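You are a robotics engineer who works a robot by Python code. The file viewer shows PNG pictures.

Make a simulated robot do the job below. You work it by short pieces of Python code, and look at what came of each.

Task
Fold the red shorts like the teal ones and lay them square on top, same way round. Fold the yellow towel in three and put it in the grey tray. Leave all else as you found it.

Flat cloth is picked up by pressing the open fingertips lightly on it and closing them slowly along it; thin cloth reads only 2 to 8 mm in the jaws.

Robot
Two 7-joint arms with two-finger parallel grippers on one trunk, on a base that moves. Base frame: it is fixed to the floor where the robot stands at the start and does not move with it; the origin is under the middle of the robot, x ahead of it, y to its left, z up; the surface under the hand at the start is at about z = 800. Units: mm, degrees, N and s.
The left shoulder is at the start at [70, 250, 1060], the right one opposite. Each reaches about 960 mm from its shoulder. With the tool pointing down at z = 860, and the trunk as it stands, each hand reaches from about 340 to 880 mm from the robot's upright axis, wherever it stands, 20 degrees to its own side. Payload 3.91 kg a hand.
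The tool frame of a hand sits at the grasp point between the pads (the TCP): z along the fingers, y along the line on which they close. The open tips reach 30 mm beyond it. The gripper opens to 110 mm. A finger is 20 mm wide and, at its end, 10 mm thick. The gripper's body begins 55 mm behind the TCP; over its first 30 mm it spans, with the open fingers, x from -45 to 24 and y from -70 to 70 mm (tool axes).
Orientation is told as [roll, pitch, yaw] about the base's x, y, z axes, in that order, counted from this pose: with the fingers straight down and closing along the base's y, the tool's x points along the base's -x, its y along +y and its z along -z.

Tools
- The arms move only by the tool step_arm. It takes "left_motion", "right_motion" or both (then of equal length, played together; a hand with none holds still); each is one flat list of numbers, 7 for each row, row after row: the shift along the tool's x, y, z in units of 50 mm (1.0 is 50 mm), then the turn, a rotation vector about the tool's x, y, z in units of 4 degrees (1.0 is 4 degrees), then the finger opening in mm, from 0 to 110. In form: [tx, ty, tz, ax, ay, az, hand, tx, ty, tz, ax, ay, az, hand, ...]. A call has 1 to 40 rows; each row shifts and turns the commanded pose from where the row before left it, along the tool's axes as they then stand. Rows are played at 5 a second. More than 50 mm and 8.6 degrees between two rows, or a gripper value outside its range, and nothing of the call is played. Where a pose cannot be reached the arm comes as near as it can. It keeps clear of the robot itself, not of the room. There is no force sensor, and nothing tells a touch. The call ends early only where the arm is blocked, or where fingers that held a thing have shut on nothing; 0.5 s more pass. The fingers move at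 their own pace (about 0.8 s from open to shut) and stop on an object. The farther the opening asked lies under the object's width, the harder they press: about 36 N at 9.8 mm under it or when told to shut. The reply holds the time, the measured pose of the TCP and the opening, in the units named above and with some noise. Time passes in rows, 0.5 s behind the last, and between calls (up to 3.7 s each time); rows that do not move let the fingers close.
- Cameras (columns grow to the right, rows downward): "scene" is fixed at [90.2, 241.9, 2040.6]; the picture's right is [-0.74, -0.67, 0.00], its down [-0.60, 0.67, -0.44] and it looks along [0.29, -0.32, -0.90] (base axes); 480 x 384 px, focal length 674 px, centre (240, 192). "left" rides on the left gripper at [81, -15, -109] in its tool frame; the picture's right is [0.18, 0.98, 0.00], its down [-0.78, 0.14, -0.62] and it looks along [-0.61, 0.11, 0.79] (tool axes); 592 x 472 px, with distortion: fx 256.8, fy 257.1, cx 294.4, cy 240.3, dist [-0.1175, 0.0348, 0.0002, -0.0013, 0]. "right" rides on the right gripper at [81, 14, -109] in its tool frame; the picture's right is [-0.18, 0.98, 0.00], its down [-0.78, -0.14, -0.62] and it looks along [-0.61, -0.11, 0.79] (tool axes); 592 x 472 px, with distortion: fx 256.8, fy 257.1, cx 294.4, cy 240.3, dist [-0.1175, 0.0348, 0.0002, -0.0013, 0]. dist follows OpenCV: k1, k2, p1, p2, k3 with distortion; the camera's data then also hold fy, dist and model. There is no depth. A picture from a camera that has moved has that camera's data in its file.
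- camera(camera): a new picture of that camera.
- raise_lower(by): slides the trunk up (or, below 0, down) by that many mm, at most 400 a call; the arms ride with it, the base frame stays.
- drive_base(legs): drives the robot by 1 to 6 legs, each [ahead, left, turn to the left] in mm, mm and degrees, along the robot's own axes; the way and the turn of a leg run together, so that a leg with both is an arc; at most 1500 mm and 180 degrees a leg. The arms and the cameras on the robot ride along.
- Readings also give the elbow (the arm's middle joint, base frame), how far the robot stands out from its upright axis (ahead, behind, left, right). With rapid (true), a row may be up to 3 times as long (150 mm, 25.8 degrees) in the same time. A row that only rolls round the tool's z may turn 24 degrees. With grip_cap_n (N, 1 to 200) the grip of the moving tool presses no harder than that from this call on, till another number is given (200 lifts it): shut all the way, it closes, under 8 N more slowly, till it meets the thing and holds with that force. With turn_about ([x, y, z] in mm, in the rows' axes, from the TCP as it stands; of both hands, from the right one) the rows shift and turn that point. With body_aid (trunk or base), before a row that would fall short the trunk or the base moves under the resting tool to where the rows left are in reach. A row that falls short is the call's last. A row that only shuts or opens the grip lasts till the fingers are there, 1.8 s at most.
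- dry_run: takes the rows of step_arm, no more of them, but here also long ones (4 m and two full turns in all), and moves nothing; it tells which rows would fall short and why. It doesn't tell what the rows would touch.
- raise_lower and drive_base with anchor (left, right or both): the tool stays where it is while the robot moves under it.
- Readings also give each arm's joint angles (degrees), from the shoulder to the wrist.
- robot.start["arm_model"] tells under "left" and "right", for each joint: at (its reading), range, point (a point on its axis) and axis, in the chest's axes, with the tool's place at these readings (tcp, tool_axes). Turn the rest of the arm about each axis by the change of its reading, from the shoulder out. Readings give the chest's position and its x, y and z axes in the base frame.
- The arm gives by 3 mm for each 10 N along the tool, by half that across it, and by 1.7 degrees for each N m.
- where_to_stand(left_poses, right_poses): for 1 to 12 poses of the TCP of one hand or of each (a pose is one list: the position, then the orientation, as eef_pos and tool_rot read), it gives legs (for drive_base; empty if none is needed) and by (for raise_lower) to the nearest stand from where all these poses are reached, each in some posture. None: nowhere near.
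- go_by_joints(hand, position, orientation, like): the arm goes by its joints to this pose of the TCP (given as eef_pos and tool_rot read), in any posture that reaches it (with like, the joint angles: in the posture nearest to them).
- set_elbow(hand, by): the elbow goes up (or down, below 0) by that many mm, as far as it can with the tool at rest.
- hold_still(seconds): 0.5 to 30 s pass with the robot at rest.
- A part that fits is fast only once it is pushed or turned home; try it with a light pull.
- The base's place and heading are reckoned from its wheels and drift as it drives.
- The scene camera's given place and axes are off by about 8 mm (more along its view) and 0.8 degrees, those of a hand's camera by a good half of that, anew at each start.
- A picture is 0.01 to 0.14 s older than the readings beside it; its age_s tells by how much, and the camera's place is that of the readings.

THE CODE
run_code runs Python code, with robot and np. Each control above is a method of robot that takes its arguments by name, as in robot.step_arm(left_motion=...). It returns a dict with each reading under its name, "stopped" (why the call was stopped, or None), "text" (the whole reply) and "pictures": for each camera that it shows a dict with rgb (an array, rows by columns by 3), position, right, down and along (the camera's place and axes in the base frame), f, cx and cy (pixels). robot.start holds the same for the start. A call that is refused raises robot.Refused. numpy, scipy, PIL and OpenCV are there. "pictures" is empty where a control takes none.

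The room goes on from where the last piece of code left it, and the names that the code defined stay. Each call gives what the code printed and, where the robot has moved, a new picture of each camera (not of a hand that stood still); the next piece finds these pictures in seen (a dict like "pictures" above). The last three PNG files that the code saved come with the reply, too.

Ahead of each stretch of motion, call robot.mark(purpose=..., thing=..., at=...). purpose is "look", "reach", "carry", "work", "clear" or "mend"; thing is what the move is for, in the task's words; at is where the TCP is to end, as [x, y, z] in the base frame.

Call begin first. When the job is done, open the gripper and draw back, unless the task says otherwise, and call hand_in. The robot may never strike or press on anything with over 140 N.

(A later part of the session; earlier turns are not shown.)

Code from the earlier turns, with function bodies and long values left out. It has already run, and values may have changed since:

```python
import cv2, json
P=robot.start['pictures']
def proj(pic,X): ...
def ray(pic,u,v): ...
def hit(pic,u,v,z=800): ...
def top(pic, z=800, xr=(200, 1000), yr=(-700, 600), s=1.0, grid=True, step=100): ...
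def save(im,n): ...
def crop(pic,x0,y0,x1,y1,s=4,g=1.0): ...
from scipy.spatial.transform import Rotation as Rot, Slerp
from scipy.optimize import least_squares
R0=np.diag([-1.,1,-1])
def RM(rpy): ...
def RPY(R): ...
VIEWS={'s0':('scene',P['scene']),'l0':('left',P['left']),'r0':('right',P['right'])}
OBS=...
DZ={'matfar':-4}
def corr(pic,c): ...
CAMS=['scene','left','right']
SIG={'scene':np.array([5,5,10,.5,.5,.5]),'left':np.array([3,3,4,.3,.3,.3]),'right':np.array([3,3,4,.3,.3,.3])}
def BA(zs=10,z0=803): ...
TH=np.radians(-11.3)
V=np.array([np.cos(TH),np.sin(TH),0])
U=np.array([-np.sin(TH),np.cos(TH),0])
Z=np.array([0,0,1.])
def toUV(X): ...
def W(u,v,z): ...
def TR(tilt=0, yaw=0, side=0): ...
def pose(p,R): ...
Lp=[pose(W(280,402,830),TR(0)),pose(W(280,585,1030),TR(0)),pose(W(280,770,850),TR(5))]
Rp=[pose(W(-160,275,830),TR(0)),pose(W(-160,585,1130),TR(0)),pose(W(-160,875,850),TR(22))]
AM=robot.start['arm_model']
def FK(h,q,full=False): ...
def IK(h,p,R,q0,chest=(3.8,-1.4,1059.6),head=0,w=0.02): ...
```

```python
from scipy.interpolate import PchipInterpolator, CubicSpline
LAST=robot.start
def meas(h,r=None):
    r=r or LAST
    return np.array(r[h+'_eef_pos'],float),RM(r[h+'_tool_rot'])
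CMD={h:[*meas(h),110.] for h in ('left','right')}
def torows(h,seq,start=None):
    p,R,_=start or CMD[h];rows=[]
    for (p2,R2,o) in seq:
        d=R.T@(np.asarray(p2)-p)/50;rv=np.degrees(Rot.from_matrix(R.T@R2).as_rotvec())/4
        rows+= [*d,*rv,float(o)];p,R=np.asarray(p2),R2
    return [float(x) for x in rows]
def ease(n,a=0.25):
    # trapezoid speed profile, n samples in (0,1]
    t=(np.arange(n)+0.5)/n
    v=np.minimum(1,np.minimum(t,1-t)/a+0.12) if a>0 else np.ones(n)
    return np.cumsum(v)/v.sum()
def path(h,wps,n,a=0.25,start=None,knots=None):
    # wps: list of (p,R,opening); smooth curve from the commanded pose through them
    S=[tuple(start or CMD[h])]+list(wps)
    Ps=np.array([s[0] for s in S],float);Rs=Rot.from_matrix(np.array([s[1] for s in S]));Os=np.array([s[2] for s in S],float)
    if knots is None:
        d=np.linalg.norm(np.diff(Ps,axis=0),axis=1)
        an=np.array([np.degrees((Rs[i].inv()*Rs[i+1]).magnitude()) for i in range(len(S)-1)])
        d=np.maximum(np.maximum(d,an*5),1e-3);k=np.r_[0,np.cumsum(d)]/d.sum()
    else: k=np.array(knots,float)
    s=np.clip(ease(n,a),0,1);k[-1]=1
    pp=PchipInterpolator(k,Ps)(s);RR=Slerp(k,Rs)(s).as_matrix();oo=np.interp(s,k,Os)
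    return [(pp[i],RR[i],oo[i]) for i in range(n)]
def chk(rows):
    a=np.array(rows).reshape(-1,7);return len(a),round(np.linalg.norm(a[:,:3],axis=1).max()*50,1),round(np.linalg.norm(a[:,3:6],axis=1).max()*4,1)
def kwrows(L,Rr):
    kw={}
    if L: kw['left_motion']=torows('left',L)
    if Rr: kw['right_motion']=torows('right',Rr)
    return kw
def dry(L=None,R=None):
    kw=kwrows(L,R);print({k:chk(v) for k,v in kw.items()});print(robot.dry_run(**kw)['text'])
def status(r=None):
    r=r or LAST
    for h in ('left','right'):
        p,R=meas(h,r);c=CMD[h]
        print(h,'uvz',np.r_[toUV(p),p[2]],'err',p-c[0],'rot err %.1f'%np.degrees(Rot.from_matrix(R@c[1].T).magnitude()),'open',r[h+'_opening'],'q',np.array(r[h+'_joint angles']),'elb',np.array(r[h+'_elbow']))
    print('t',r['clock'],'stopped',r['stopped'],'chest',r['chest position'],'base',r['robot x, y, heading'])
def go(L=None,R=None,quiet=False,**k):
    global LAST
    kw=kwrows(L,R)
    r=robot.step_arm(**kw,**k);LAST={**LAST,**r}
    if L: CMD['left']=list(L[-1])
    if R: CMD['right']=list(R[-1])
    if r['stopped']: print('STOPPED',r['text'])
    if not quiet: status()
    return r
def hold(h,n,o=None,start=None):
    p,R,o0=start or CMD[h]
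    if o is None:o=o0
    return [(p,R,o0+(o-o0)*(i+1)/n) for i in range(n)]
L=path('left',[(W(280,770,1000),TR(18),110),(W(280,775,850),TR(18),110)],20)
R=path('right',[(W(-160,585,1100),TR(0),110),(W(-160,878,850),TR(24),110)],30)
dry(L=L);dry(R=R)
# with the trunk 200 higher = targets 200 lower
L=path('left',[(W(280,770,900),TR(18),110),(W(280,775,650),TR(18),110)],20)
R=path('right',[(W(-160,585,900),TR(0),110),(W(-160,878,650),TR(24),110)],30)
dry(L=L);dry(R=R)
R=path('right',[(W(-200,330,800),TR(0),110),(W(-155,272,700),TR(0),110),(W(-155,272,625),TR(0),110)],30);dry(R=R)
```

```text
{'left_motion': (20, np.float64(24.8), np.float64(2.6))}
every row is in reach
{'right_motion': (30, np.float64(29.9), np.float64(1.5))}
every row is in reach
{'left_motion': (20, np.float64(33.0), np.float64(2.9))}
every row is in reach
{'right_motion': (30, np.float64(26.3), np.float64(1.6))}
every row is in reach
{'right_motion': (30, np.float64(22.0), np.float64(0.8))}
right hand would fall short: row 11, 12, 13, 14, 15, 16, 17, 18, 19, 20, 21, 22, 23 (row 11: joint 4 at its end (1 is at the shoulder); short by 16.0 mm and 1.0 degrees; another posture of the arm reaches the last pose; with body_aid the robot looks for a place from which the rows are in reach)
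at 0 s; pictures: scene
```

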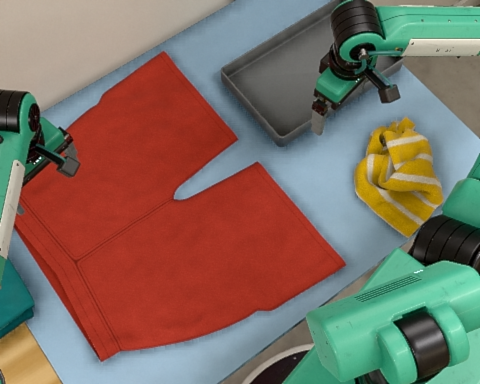

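```python
robot.mark(purpose="reach",thing="red shorts",at=[float(x) for x in W(-150,275,825)])
r=robot.raise_lower(by=250);LAST={**LAST,**r};print(r['text'])
CMD={h:[*meas(h),110.] for h in ('left','right')}
```

```text
clock: 3.5
left_eef_pos: [663.2, 83.9, 1306.0]
left_tool_rot: [0.2, 0.3, 0.2]
left_opening: 110.0
left_joint angles: [111.7, 20.2, -96.6, 73.9, 109.3, -96.8, 53.9]
left_elbow: [425.9, 369.2, 1450.0]
right_eef_pos: [388.8, -370.4, 1289.5]
right_tool_rot: [0.0, 0.3, 0.2]
right_opening: 110.0
right_joint angles: [150.5, 75.6, -125.5, 127.5, -65.0, 100.8, -130.4]
right_elbow: [137.1, -633.1, 1405.1]
trunk travel left (down, up): [-745.0, 195.0]
robot x, y, heading: [-0.1, 1.5, 0.0]
stands out: [720.0, 290.0, 440.0, 710.0]
chest position: [4.8, -1.6, 1310.2]
chest axes: [[1.0, 0.0, -0.0037], [0.0, 1.0, 0.0013], [0.0037, -0.0013, 1.0]]
at 4 s; pictures: scene, right, left
```

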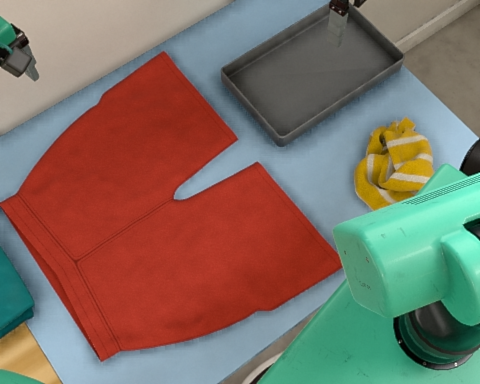

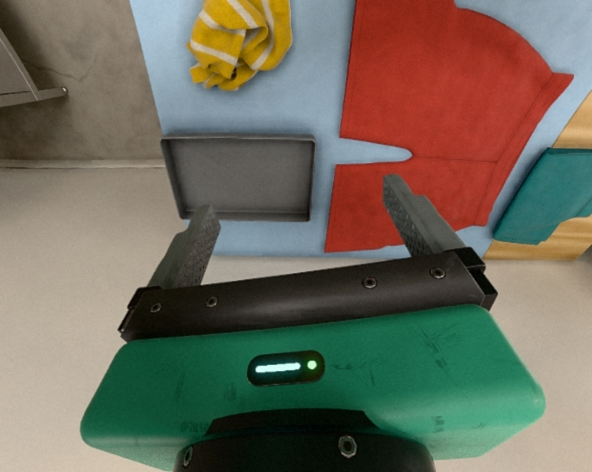

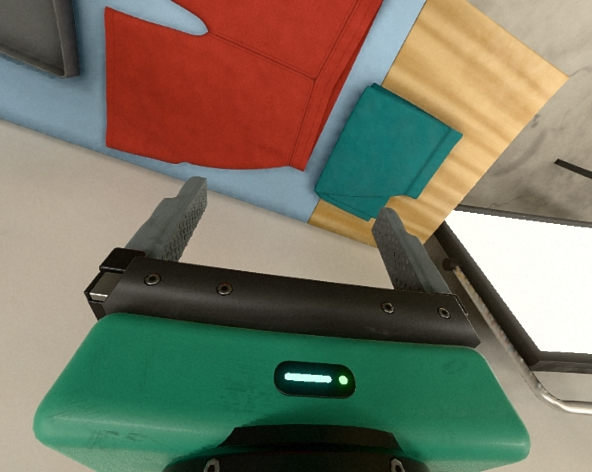

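```python
P1=dict(seen)
def avgpic(c,n=5):
    ps=[robot.camera(camera=c)['pictures'][c] for _ in range(n)]
    q=dict(ps[-1]);q['rgb']=np.mean([p['rgb'].astype(float) for p in ps],0).round().astype(np.uint8)
    for k in ('position','right','down','along'): q[k]=np.mean([p[k] for p in ps],0)
    return q
for c in CAMS: P1[c]=avgpic(c,4)
save(crop(P1['left'],280,60,480,250,7,0.65),'a.png')
save(crop(P1['left'],40,0,340,230,5,0.8),'b.png')
save(crop(P1['right'],300,0,592,280,5,0.8),'c.png')
```

```text
at 4 s; pictures: a.png, b.png, c.png
```

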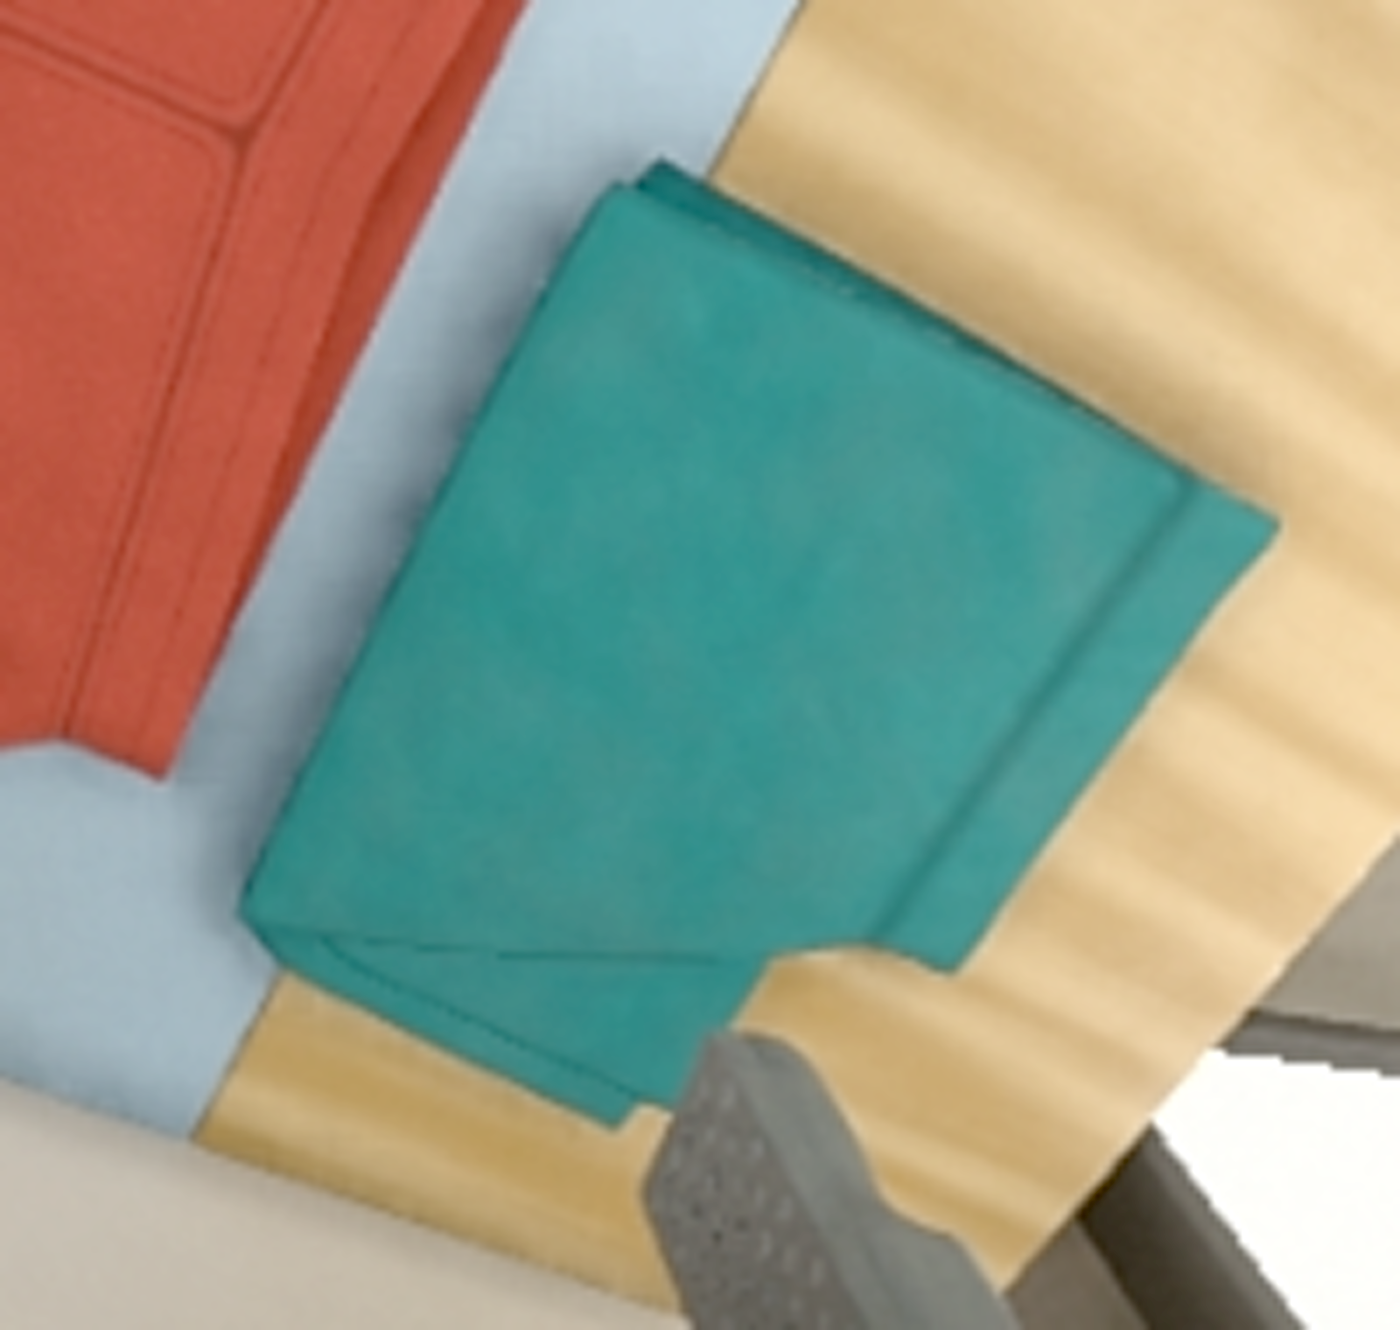

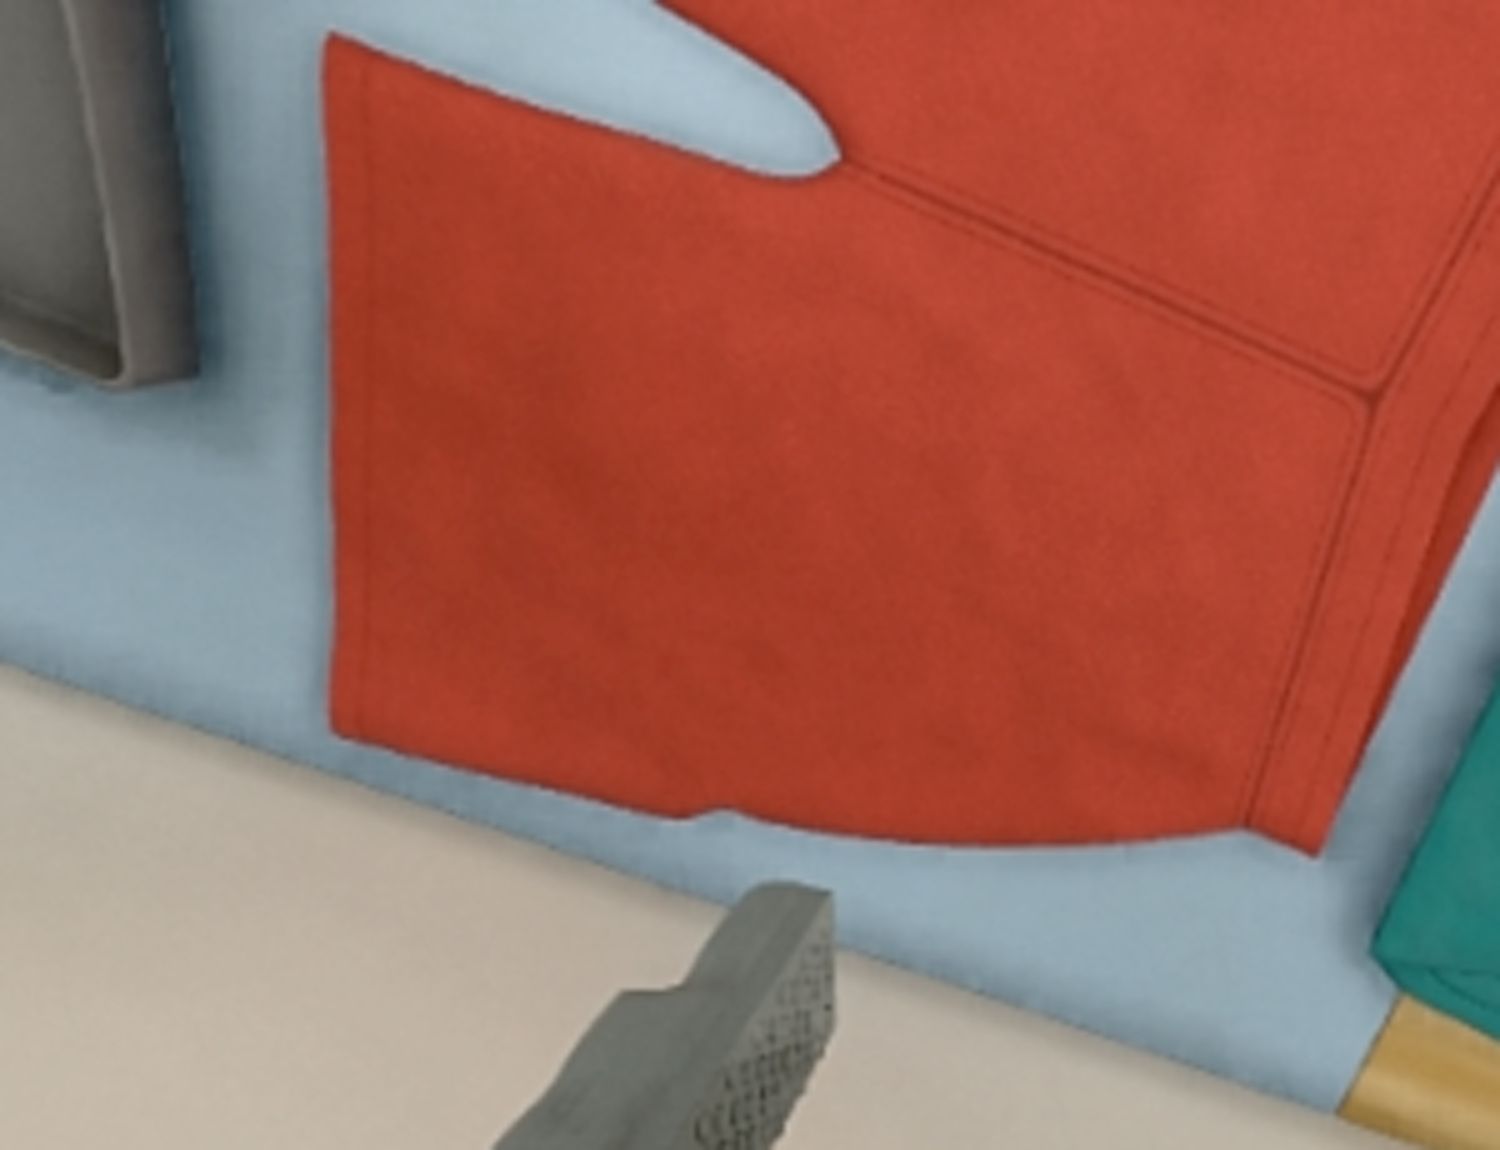

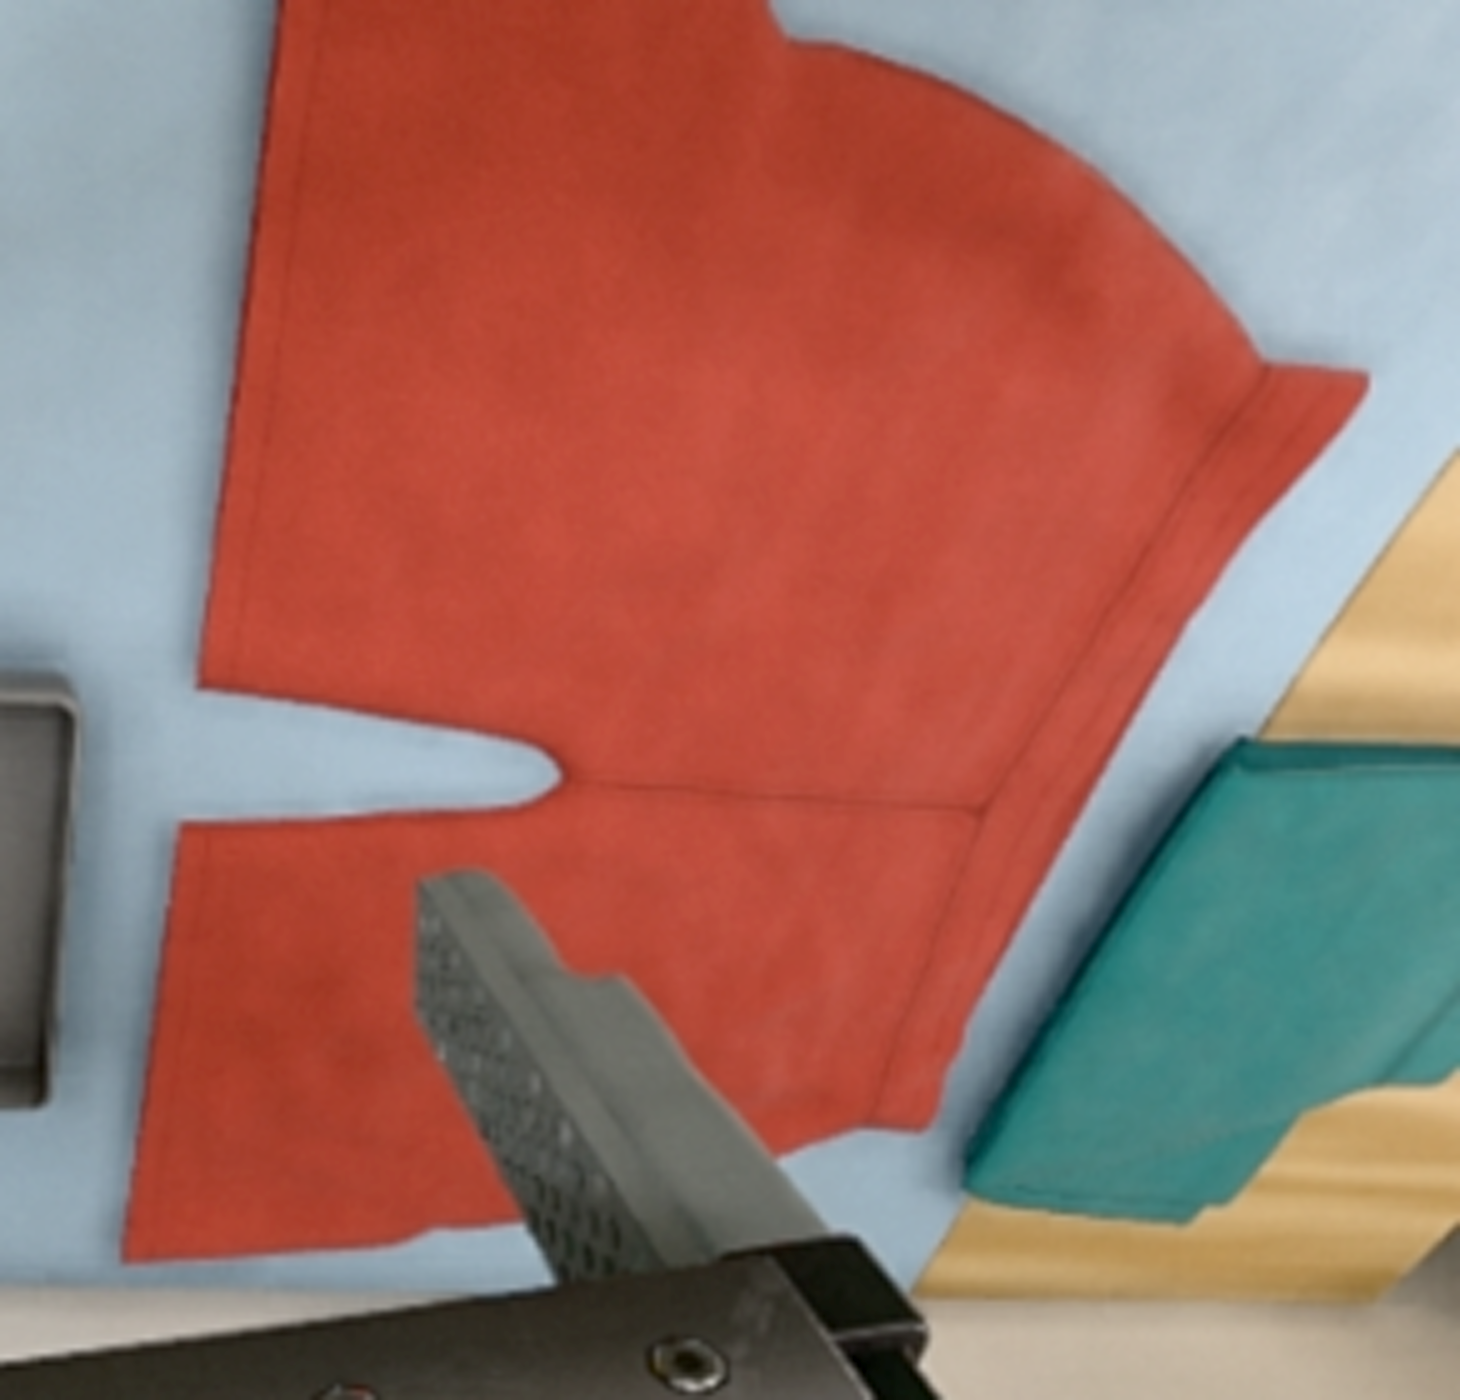

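```python
def cp(x0,y0,s): return lambda x,y:(x0+(x+.5)/s-.5,y0+(y+.5)/s-.5)
VIEWS['l1']=('left',P1['left']);VIEWS['r1']=('right',P1['right'])
def add(n,v,uv): OBS.setdefault(n,{})[v]=uv
a=cp(280,60,7);b=cp(40,0,5);c=cp(300,0,5);a0=cp(300,80,5)
add('hem_fi','l1',b(328,30));add('crotch','l1',b(841,157));add('junc','l1',b(1374,397));add('wb_far','l1',b(1246,826));add('waist_f','l1',b(1319,858));add('hem_fo','l1',b(330,735));add('notch_f','l1',b(683,819));add('matfar','l1',b(1337,1112))
add('hem_ni','r1',c(197,688));add('hem_fi','r1',c(179,824));add('crotch','r1',c(563,776));add('junc','r1',c(983,812));add('wb_far','r1',c(868,1126));add('waist_f','r1',c(932,1132));add('hem_fo','r1',c(122,1263));add('matfar','r1',c(914,1295));add('waist_n','r1',c(1370,373));add('wb_near','r1',c(1266,360))
add('wb_near','s0',(119.3,350.3))
for n,l1,l0 in [('t_waist_c',(1282,522),(1229,497)),('t_waist_s',(953,974),(822,909)),('t_fold_far',(238,911),(116,866)),('t_fold_near_low',(661,157),(622,115)),('t_fold_near_top',(615,183),(582,147)),('t_wb_s',(872,945),(755,887))]:
    add(n,'l1',a(*l1));add(n,'l0',a0(*l0));DZ[n]=None
add('t_fold_far','r1',c(966,1188));add('t_fold_near_low','r1',c(1242,737))
add('t_hem_low','l1',a(614,1131));add('t_hem_low','r1',c(1188,1223));DZ['t_hem_low']=None
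CC,PT=BA()
```

```text
hem_ni [ 499.9 -280.9  798.4] uv [-177.5  545.3] [('r0', [-0.2, -0.4]), ('s0', [-0.4, -0.4]), ('r1', [0.3, -0.0])]
hem_fi [ 565.8 -294.5  797.2] uv [-178.   612.5] [('r0', [0.2, 0.2]), ('s0', [-0.0, 0.2]), ('l1', [-0.7, 0.0]), ('r1', [0.5, 0.1])]
crotch [ 573.9 -103.8  795.5] uv [ 10.7 583.1] [('r0', [0.4, 0.4]), ('s0', [-0.0, -0.4]), ('l0', [0.2, -1.3]), ('l1', [-0.3, 0.9]), ('r1', [0.4, 1.1])]
junc [620.2 120.7 797.8] uv [239.9 584.5] [('r0', [0.5, -0.4]), ('s0', [-0.2, 0.1]), ('l0', [-0.7, 0.0]), ('l1', [-0.1, 0.5]), ('r1', [0.1, -0.2])]
wb_far [816.5 103.5 800.7] uv [261.5 780.4] [('r0', [-2.2, 0.0]), ('l0', [0.6, -0.6]), ('l1', [1.1, 0.2]), ('r1', [-0.2, 0.2])]
matfar [975.6 183.5 792.2] uv [371.2 920.7] [('r0', [1.3, -0.1]), ('l0', [-4.3, 5.6]), ('l1', [0.5, -1.3]), ('r1', [0.3, -0.6])]
hem_fo [ 842.1 -356.4  799.6] uv [-184.5  895.6] [('l0', [1.1, 0.4]), ('s0', [0.8, 0.1]), ('l1', [-0.5, -0.5]), ('r1', [-0.6, 0.2])]
notch_f [ 860.8 -179.5  798.2] uv [ -7.3 879.3] [('l0', [0.0, 0.2]), ('s0', [0.1, 0.0]), ('l1', [0.0, -0.2])]
waist_f [828.  141.5 799.3] uv [301.  784.2] [('l0', [0.4, -0.5]), ('l1', [0.5, 0.5]), ('r1', [-2.2, 0.1])]
waist_n [442. 223. 800.] uv [305.3 389.8] [('s0', [-0.7, 0.5]), ('r1', [-1.1, -0.6])]
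hem_no [ 219.9 -220.7  798.2] uv [-173.3  258.9] [('s0', [0.0, -0.0])]
wb_near [432.1 185.3 797.4] uv [266.4 387.5] [('r1', [0.6, 0.5]), ('s0', [0.6, -0.1])]
t_waist_c [652.9 489.7 814.4] uv [608.1 544.2] [('l1', [-0.1, 0.2]), ('l0', [0.1, -0.1])]
t_waist_s [834.9 449.9 819.2] uv [604.8 730.5] [('l1', [0.1, -0.1]), ('l0', [-0.1, 0.0])]
t_fold_far [867.1 174.3 812.2] uv [340.8 816.1] [('l1', [-0.2, 0.2]), ('l0', [0.0, -0.2]), ('r1', [0.1, -0.0])]
t_fold_near_low [599.1 247.5 798.4] uv [360.1 539. ] [('l1', [0.1, 0.5]), ('l0', [-0.4, -0.3]), ('r1', [0.4, -0.2])]
t_fold_near_top [607.2 227.8 825.5] uv [342.4 550.8] [('l1', [-0.0, 0.1]), ('l0', [0.0, -0.0])]
t_wb_s [827.3 411.4 822.7] uv [565.6 730.7] [('l1', [0.5, -0.4]), ('l0', [-0.4, 0.2])]
t_hem_low [936.7 351.5 803.9] uv [528.3 849.6] [('l1', [0.3, -0.3]), ('r1', [-0.2, 0.4])]
z 798.2435598099729 3.186853729375875
{'scene': [0.26, 0.82, -5.02, -0.39, 0.43, 0.69], 'left': [-2.21, -3.13, -0.34, -0.01, 0.19, -0.17], 'right': [2.81, 2.78, -0.41, -0.64, -0.0, 0.06]}
at 4 s; pictures: none, as the robot has not moved
```

```python
gL=(272,404);gR=(-138,276)
L=path('left',[(W(255,450,1020),TR(0),70),(W(*gL,868),TR(0),50)],20)
R=path('right',[(W(-205,425,1040),TR(0),75),(W(-160,325,912),TR(0),55),(W(*gR,868),TR(0),50)],20)
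kw=kwrows(L,R);t=robot.dry_run(**kw)['text'];print({k:chk(v) for k,v in kw.items()},t)
if 'every row is in reach' in t:
    robot.mark(purpose="reach",thing="red shorts",at=[float(x) for x in W(*gR,826)])
    go(L,R)
```

```text
{'left_motion': (20, np.float64(31.8), np.float64(1.0)), 'right_motion': (20, np.float64(33.0), np.float64(1.4))} every row is in reach
left uvz [271.7 403.1 869.7] err [-1.  -0.1  1.7] rot err 0.3 open 51.0 q [  79.1   41.7 -118.2  113.8   66.   -62.    68.7] elb [ 372.9  503.1 1242.1]
right uvz [-138.6  276.1  869.4] err [-0.  -0.6  1.4] rot err 0.2 open 52.0 q [  67.6   45.5 -126.7  139.  -142.8   72.7  -60.8] elb [ 334.8 -523.9 1188. ]
t 8.6 stopped None chest [4.1, -0.1, 1309.7] base [-0.1, 1.5, 0.0]
at 9 s; pictures: scene, right, left
```

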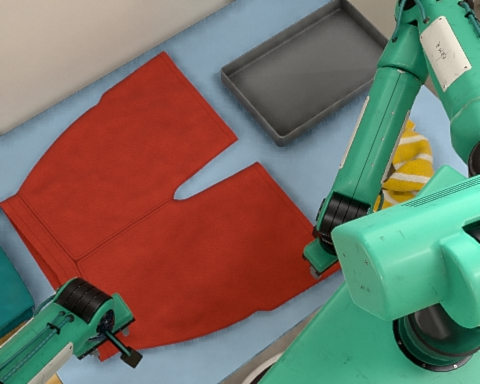

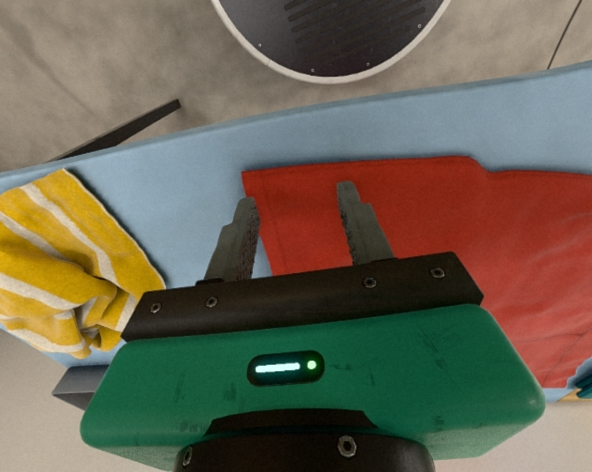

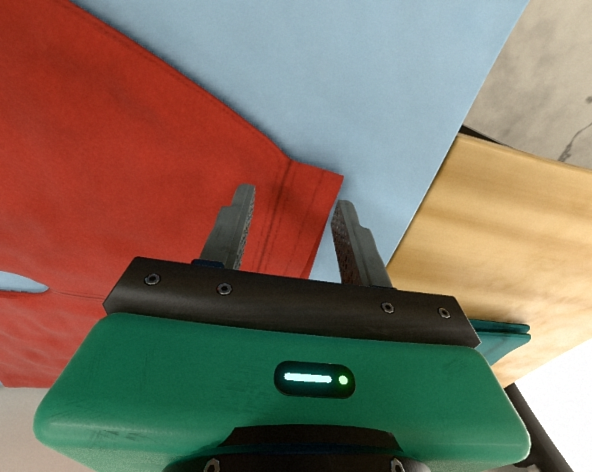

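```python
P2={c:avgpic(c,3) for c in ('left','right')}
def draw_tips(pic,h,im,x0,y0,s,zs=(None,),o=None):
    p,R=meas(h);o=o or LAST[h+'_opening']
    for z in zs:
        for sg in (-1,1):
            q=np.array([p+R@np.array([x,sg*(o/2+y),30]) for x,y in [(-10,0),(10,0),(10,10),(-10,10)]])
            if z is not None:q[:,2]=z
            uv=(proj(pic,q)-[x0,y0]+.5)*s-.5
            cv2.polylines(im,[uv.round().astype(np.int32)],True,(0,255,0) if z is None else (255,255,0),1)
    return im
for h,n in (('left','a.png'),('right','b.png')):
    im=crop(P2[h],200,130,400,300,6,0.8);save(draw_tips(corr(P2[h],CC[h]),h,im,200,130,6,(None,798)),n)
save(crop(P2['right'],0,140,200,380,6,0.9),'c.png')
```

```text
at 9 s; pictures: a.png, b.png, c.png
```

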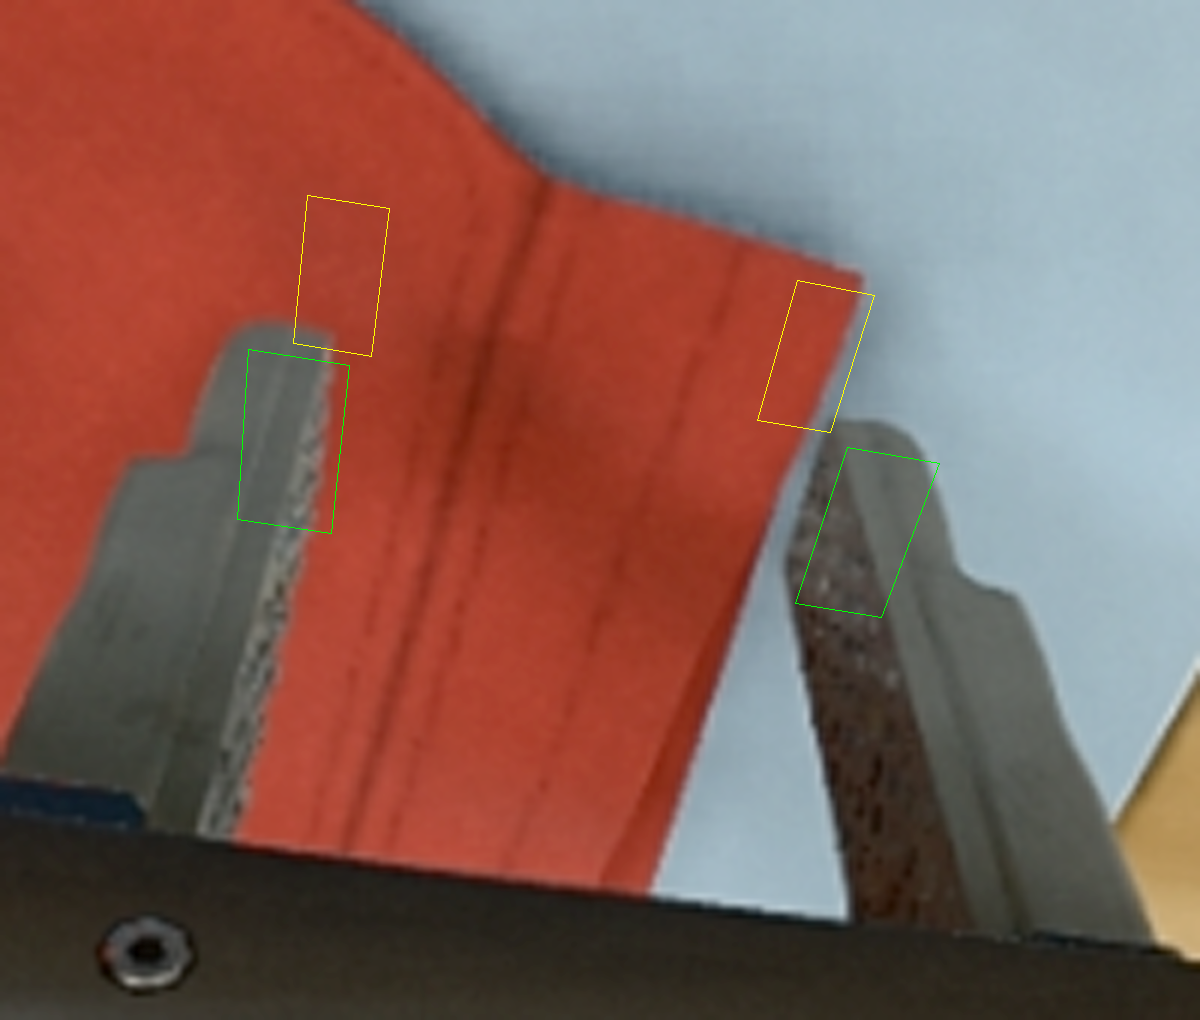

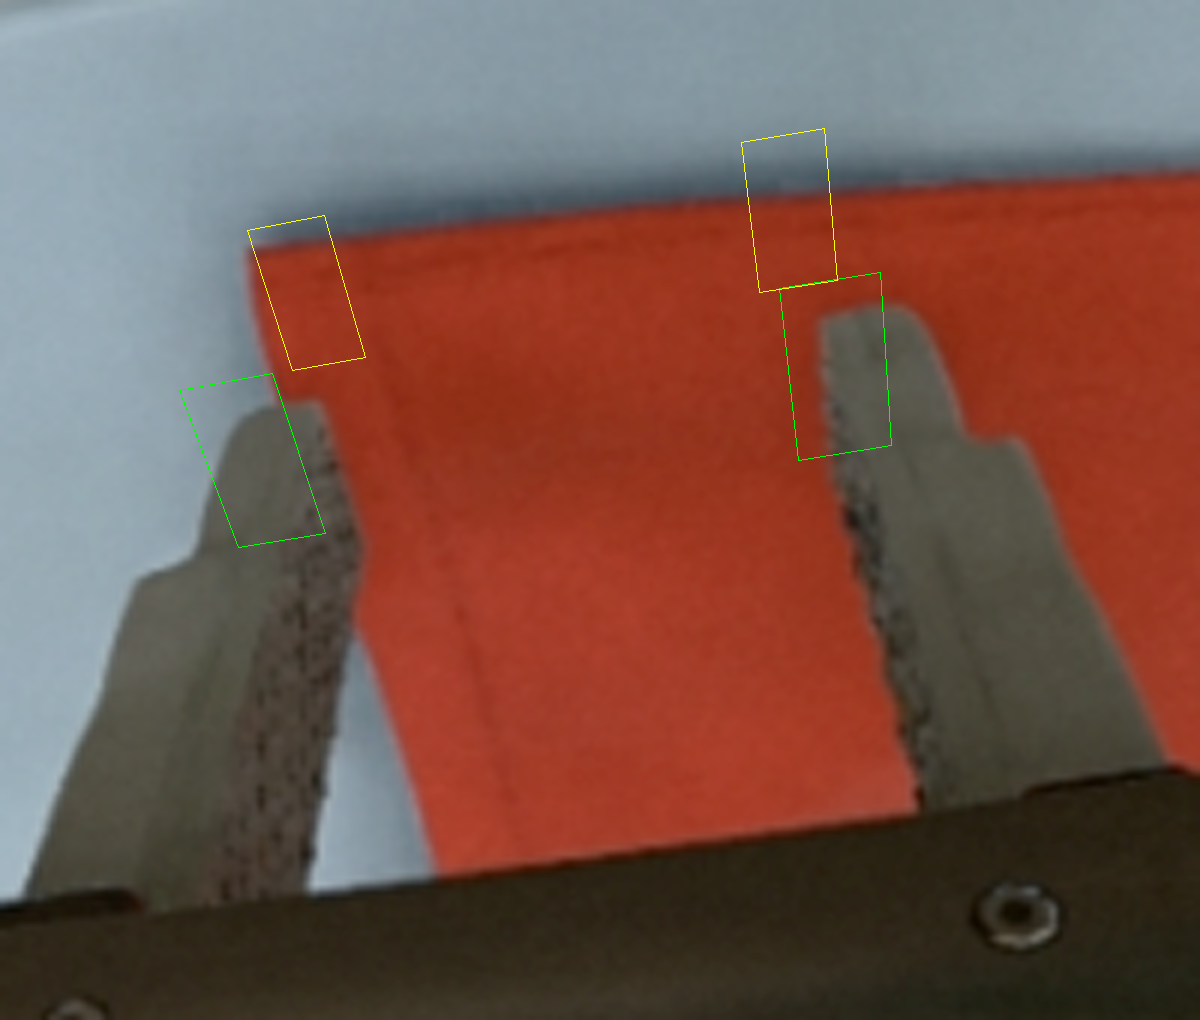

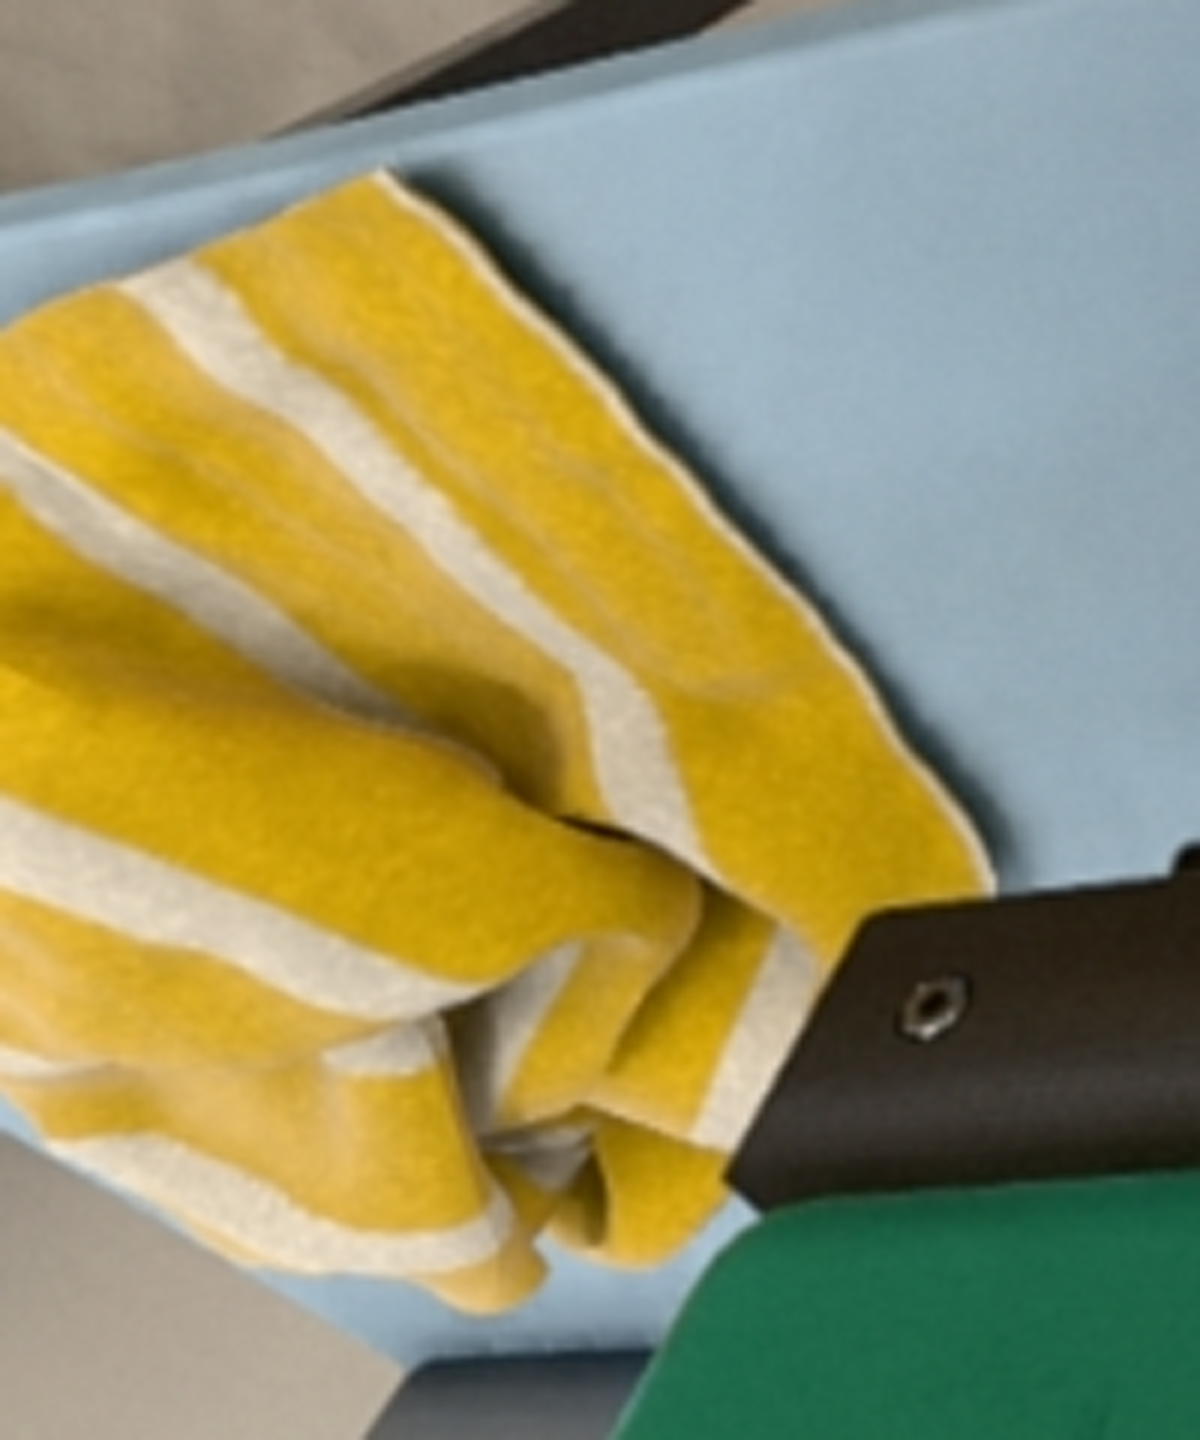

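```python
VIEWS['l2']=('left',P2['left']);VIEWS['r2']=('right',P2['right'])
k=cp(200,130,6)
add('waist_n','l2',k(864,274));add('wb_near','l2',k(549,177));add('hem_no','r2',k(246,250));add('crotch','l2',(48.5,290.3))
add('notch_n','r2',(472,156));add('notch_n','s0',(271.7,310.3))
# camera in the tool frame, as told
def camtool(pic,r,h):
    p,R=meas(h,r);q=dict(pic);q['position']=R.T@(pic['position']-p)
    for kk in ('right','down','along'): q[kk]=R.T@pic[kk]
    return q
CT={h:camtool(P[h],robot.start,h) for h in ('left','right')}
print({h:CT[h]['position'] for h in CT})
b0=cp(0,100,4);rr0=cp(60,0,4);rc0=cp(340,140,5)
TIPS={'left':[(51,-1,1,k(333,335)),(51,1,1,k(835,420)),(51,1,-1,k(785,565)),(110,-1,1,b0(826,312)),(110,-1,-1,b0(829,418)),(110,1,1,a0(410,636)),(110,1,-1,a0(359,750))],
'right':[(52,-1,1,k(320,400)),(52,-1,-1,k(366,555)),(52,1,1,k(820,320)),(110,-1,1,rr0(600,818)),(110,-1,-1,rr0(645,905)),(110,1,1,rc0(217,183)),(110,1,-1,rc0(214,312))]}
def BA(zs=10,z0=803,pr=True):
    names=list(OBS);vs=[v for v in VIEWS if VIEWS[v][0]!='scene']
    x0=[np.zeros(18),[z0]]
    for n in names:
        v=list(OBS[n])[0];x0.append(hit(VIEWS[v][1],*OBS[n][v],z=z0))
    nx=19+3*len(names)
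    x0=np.concatenate(x0+[np.zeros(3+3*len(vs))])
    def res(x,pr=False):
        C={c:x[6*i:6*i+6] for i,c in enumerate(CAMS)}
        r=[C[c]/SIG[c] for c in CAMS]+[[(x[18]-z0)/zs],x[nx:nx+3]/np.array([1.5,1.5,.7]),x[nx+3:]/1.5]
        pics={v:corr(p,C[c]) for v,(c,p) in VIEWS.items()}
        for i,v in enumerate(vs): pics[v]['position']=pics[v]['position']+x[nx+3+3*i:nx+6+3*i]
        for h in TIPS:
            ct=corr(CT[h],C[h]);e=[]
            for o,sy,sx,uv in TIPS[h]:
                d=proj(ct,[sx*(10+x[nx]),sy*(o/2+x[nx+1]),30+x[nx+2]])-uv;r.append(d/0.8);e.append(np.round(d,1).tolist())
            if pr:print(h,e)
        for i,n in enumerate(names):
            X=x[19+3*i:22+3*i]
            if DZ.get(n,0) is not None: r.append([(X[2]-x[18]-DZ.get(n,0))/1.5])
            e=[]
            for v,uv in OBS[n].items():
                d=proj(pics[v],X)-uv;r.append(d/0.8);e.append((v,np.round(d,1).tolist()))
            if pr: print(n,'uvz',np.r_[toUV(X),X[2]],e)
        return np.concatenate(r)
    s=least_squares(res,x0,loss='soft_l1',f_scale=2)
    res(s.x,pr)
    cov=np.linalg.inv(s.jac.T@s.jac)
    print('z',s.x[18],np.sqrt(cov[18,18]),'tip',s.x[nx:nx+3],{v:s.x[nx+3+3*i:nx+6+3*i] for i,v in enumerate(vs)})
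    C={c:s.x[6*i:6*i+6] for i,c in enumerate(CAMS)}
    print({k:np.round(v,2).tolist() for k,v in C.items()})
    return C,{n:s.x[19+3*i:22+3*i] for i,n in enumerate(names)}
CC,PT=BA()
for h,n in (('left','a.png'),('right','b.png')):
    im=crop(P2[h],200,130,400,300,4,0.8);save(draw_tips(corr(P2[h],CC[h]),h,im,200,130,4,(None,799)),n)
```

```text
{'left': array([  80.1,  -14.5, -108.8]), 'right': array([  80.1,   14.4, -109. ])}
left [[0.2, -0.1], [-0.6, -0.4], [-0.0, -0.2], [0.3, 0.1], [-0.0, 0.4], [0.3, 0.1], [0.3, 0.5]]
right [[-0.1, 0.5], [-0.2, -1.4], [-0.2, -0.0], [0.5, 0.2], [-0.7, 1.2], [0.1, -0.6], [0.1, -0.1]]
hem_ni uvz [-179.8  545.3  801.1] [('r0', [-0.1, 0.1]), ('s0', [0.1, 0.0]), ('r1', [0.3, 0.0])]
hem_fi uvz [-180.1  613.2  799.6] [('r0', [0.4, 0.5]), ('s0', [0.3, 0.5]), ('l1', [-0.8, -0.0]), ('r1', [0.5, 0.3])]
crotch uvz [  9.9 583.7 798.2] [('r0', [0.4, 1.0]), ('s0', [-0.2, -0.2]), ('l0', [0.1, -1.1]), ('l1', [-0.5, 0.9]), ('r1', [0.7, 1.3]), ('l2', [-0.2, -0.4])]
junc uvz [239.8 584.9 800.8] [('r0', [0.2, -0.2]), ('s0', [-0.6, 0.2]), ('l0', [-0.7, -0.2]), ('l1', [-0.3, 0.2]), ('r1', [0.4, -0.1])]
wb_far uvz [261.4 781.5 803.8] [('r0', [-2.5, -0.2]), ('l0', [0.6, -0.3]), ('l1', [1.0, 0.1]), ('r1', [-0.1, 0.2])]
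matfar uvz [372.  922.8 795.7] [('r0', [0.9, -0.4]), ('l0', [-4.1, 6.4]), ('l1', [0.6, -0.9]), ('r1', [0.4, -0.7])]
hem_fo uvz [-186.3  897.4  802.6] [('l0', [1.2, 0.4]), ('s0', [1.0, 0.1]), ('l1', [-0.5, -0.5]), ('r1', [-0.5, 0.2])]
notch_f uvz [ -8.1 880.8 801.1] [('l0', [0.0, 0.2]), ('s0', [0.0, -0.0]), ('l1', [-0.0, -0.3])]
waist_f uvz [301.  785.3 802.2] [('l0', [0.5, -0.3]), ('l1', [0.4, 0.4]), ('r1', [-2.1, -0.0])]
waist_n uvz [304.7 390.1 803.2] [('s0', [-1.2, 0.4]), ('r1', [-0.8, -0.2]), ('l2', [-0.1, -0.3])]
hem_no uvz [-177.3  260.8  801.3] [('s0', [0.2, -1.0]), ('r2', [0.2, -0.3])]
wb_near uvz [264.8 386.7 799.9] [('r1', [0.7, 0.3]), ('s0', [0.9, 0.1]), ('l2', [-0.0, 0.2])]
t_waist_c uvz [611.2 545.1 814.4] [('l1', [-0.1, 0.2]), ('l0', [0.1, -0.1])]
t_waist_s uvz [607.8 732.7 819. ] [('l1', [0.1, -0.1]), ('l0', [-0.1, 0.0])]
t_fold_far uvz [341.1 817.4 814.9] [('l1', [-0.2, 0.1]), ('l0', [0.1, 0.0]), ('r1', [0.1, -0.2])]
t_fold_near_low uvz [361.2 539.6 799.5] [('l1', [0.1, 0.4]), ('l0', [-0.3, -0.2]), ('r1', [0.4, -0.2])]
t_fold_near_top uvz [344.  551.4 825.5] [('l1', [-0.0, 0.0]), ('l0', [0.0, -0.0])]
t_wb_s uvz [568.3 732.8 822.6] [('l1', [0.5, -0.4]), ('l0', [-0.4, 0.2])]
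t_hem_low uvz [527.7 850.2 808.8] [('l1', [0.2, -0.2]), ('r1', [-0.2, 0.3])]
notch_n uvz [ -4.5 277.2 801.7] [('r2', [-0.1, -0.2]), ('s0', [-0.4, -0.2])]
z 801.1912440735196 2.2266595177099737 tip [-0.6  0.4  0.2] {'l0': array([-0.5, -1.2, -0.5]), 'r0': array([1.9, 0.6, 1. ]), 'l1': array([ 0. , -0.2,  0.9]), 'r1': array([1.8, 0.8, 0.6]), 'l2': array([-1.2, -1.3, -0.8]), 'r2': array([-1.8,  1.2, -1.4])}
{'scene': [-0.2, -0.5, -9.71, -0.32, 0.48, 0.55], 'left': [-0.35, 1.03, -2.58, 0.1, 0.05, -0.23], 'right': [-1.63, 0.09, -5.38, -0.93, 0.05, 0.12]}
at 9 s; pictures: a.png, b.png
```

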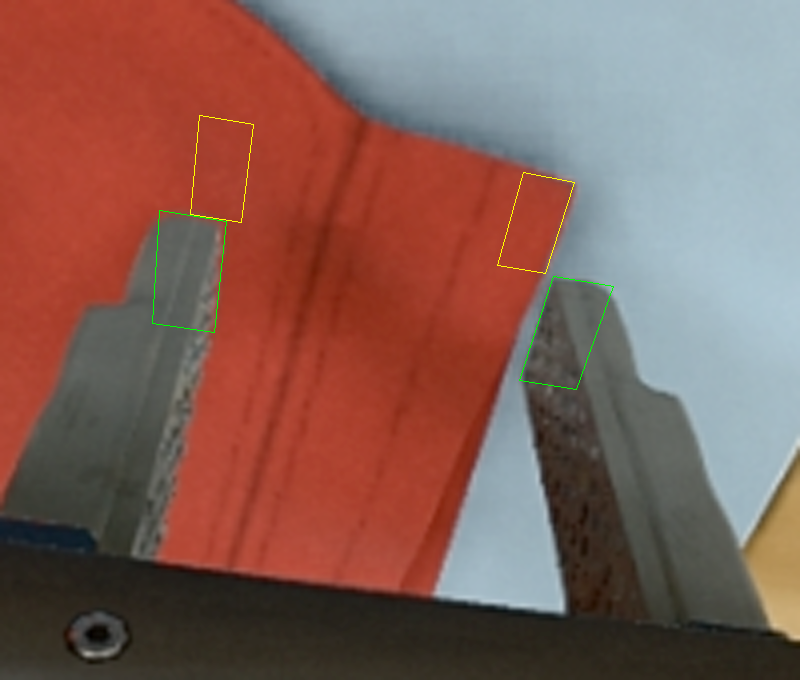

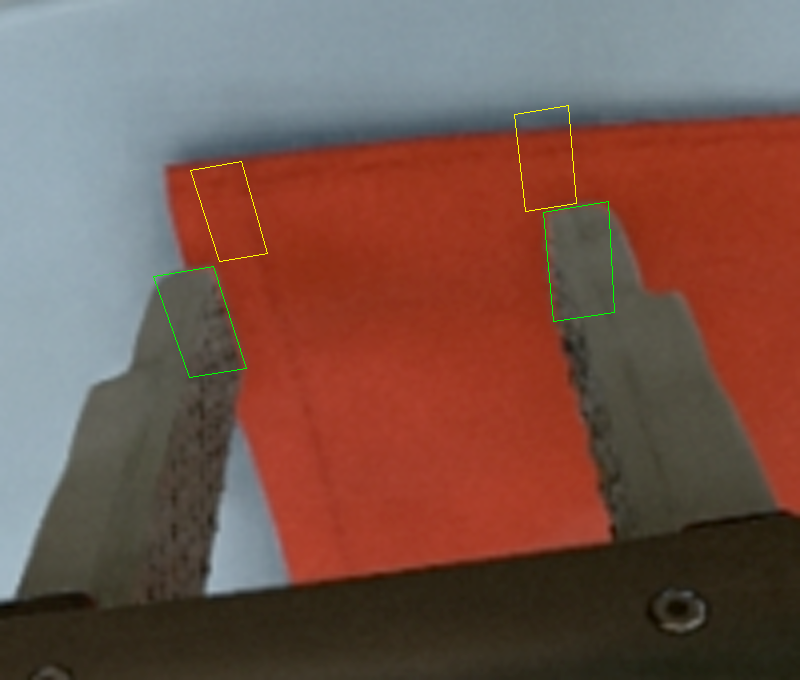

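```python
gL=(270,407);gR=(-141,281)
L=path('left',[(W(*gL,836),TR(0),50),(W(*gL,827),TR(0),50)],7,knots=[0,.6,1])
R=path('right',[(W(*gR,836),TR(0),50),(W(*gR,827),TR(0),50)],7,knots=[0,.6,1])
r=go(L,R)
```

```text
left uvz [269.3 405.7 831.1] err [-1.4 -0.4  4.1] rot err 0.4 open 50.0 q [  75.5   39.4 -119.2  109.3   62.8  -58.9   69.5] elb [ 376.9  491.1 1219.8]
right uvz [-141.3  280.3  833.6] err [-0.7 -0.2  6.6] rot err 0.6 open 50.4 q [  62.    46.  -124.4  133.8 -145.2   71.   -64.2] elb [ 321.1 -525.8 1163.8]
t 10.5 stopped None chest [2.8, -0.1, 1309.3] base [-0.1, 1.5, 0.0]
at 11 s; pictures: scene, right, left
```

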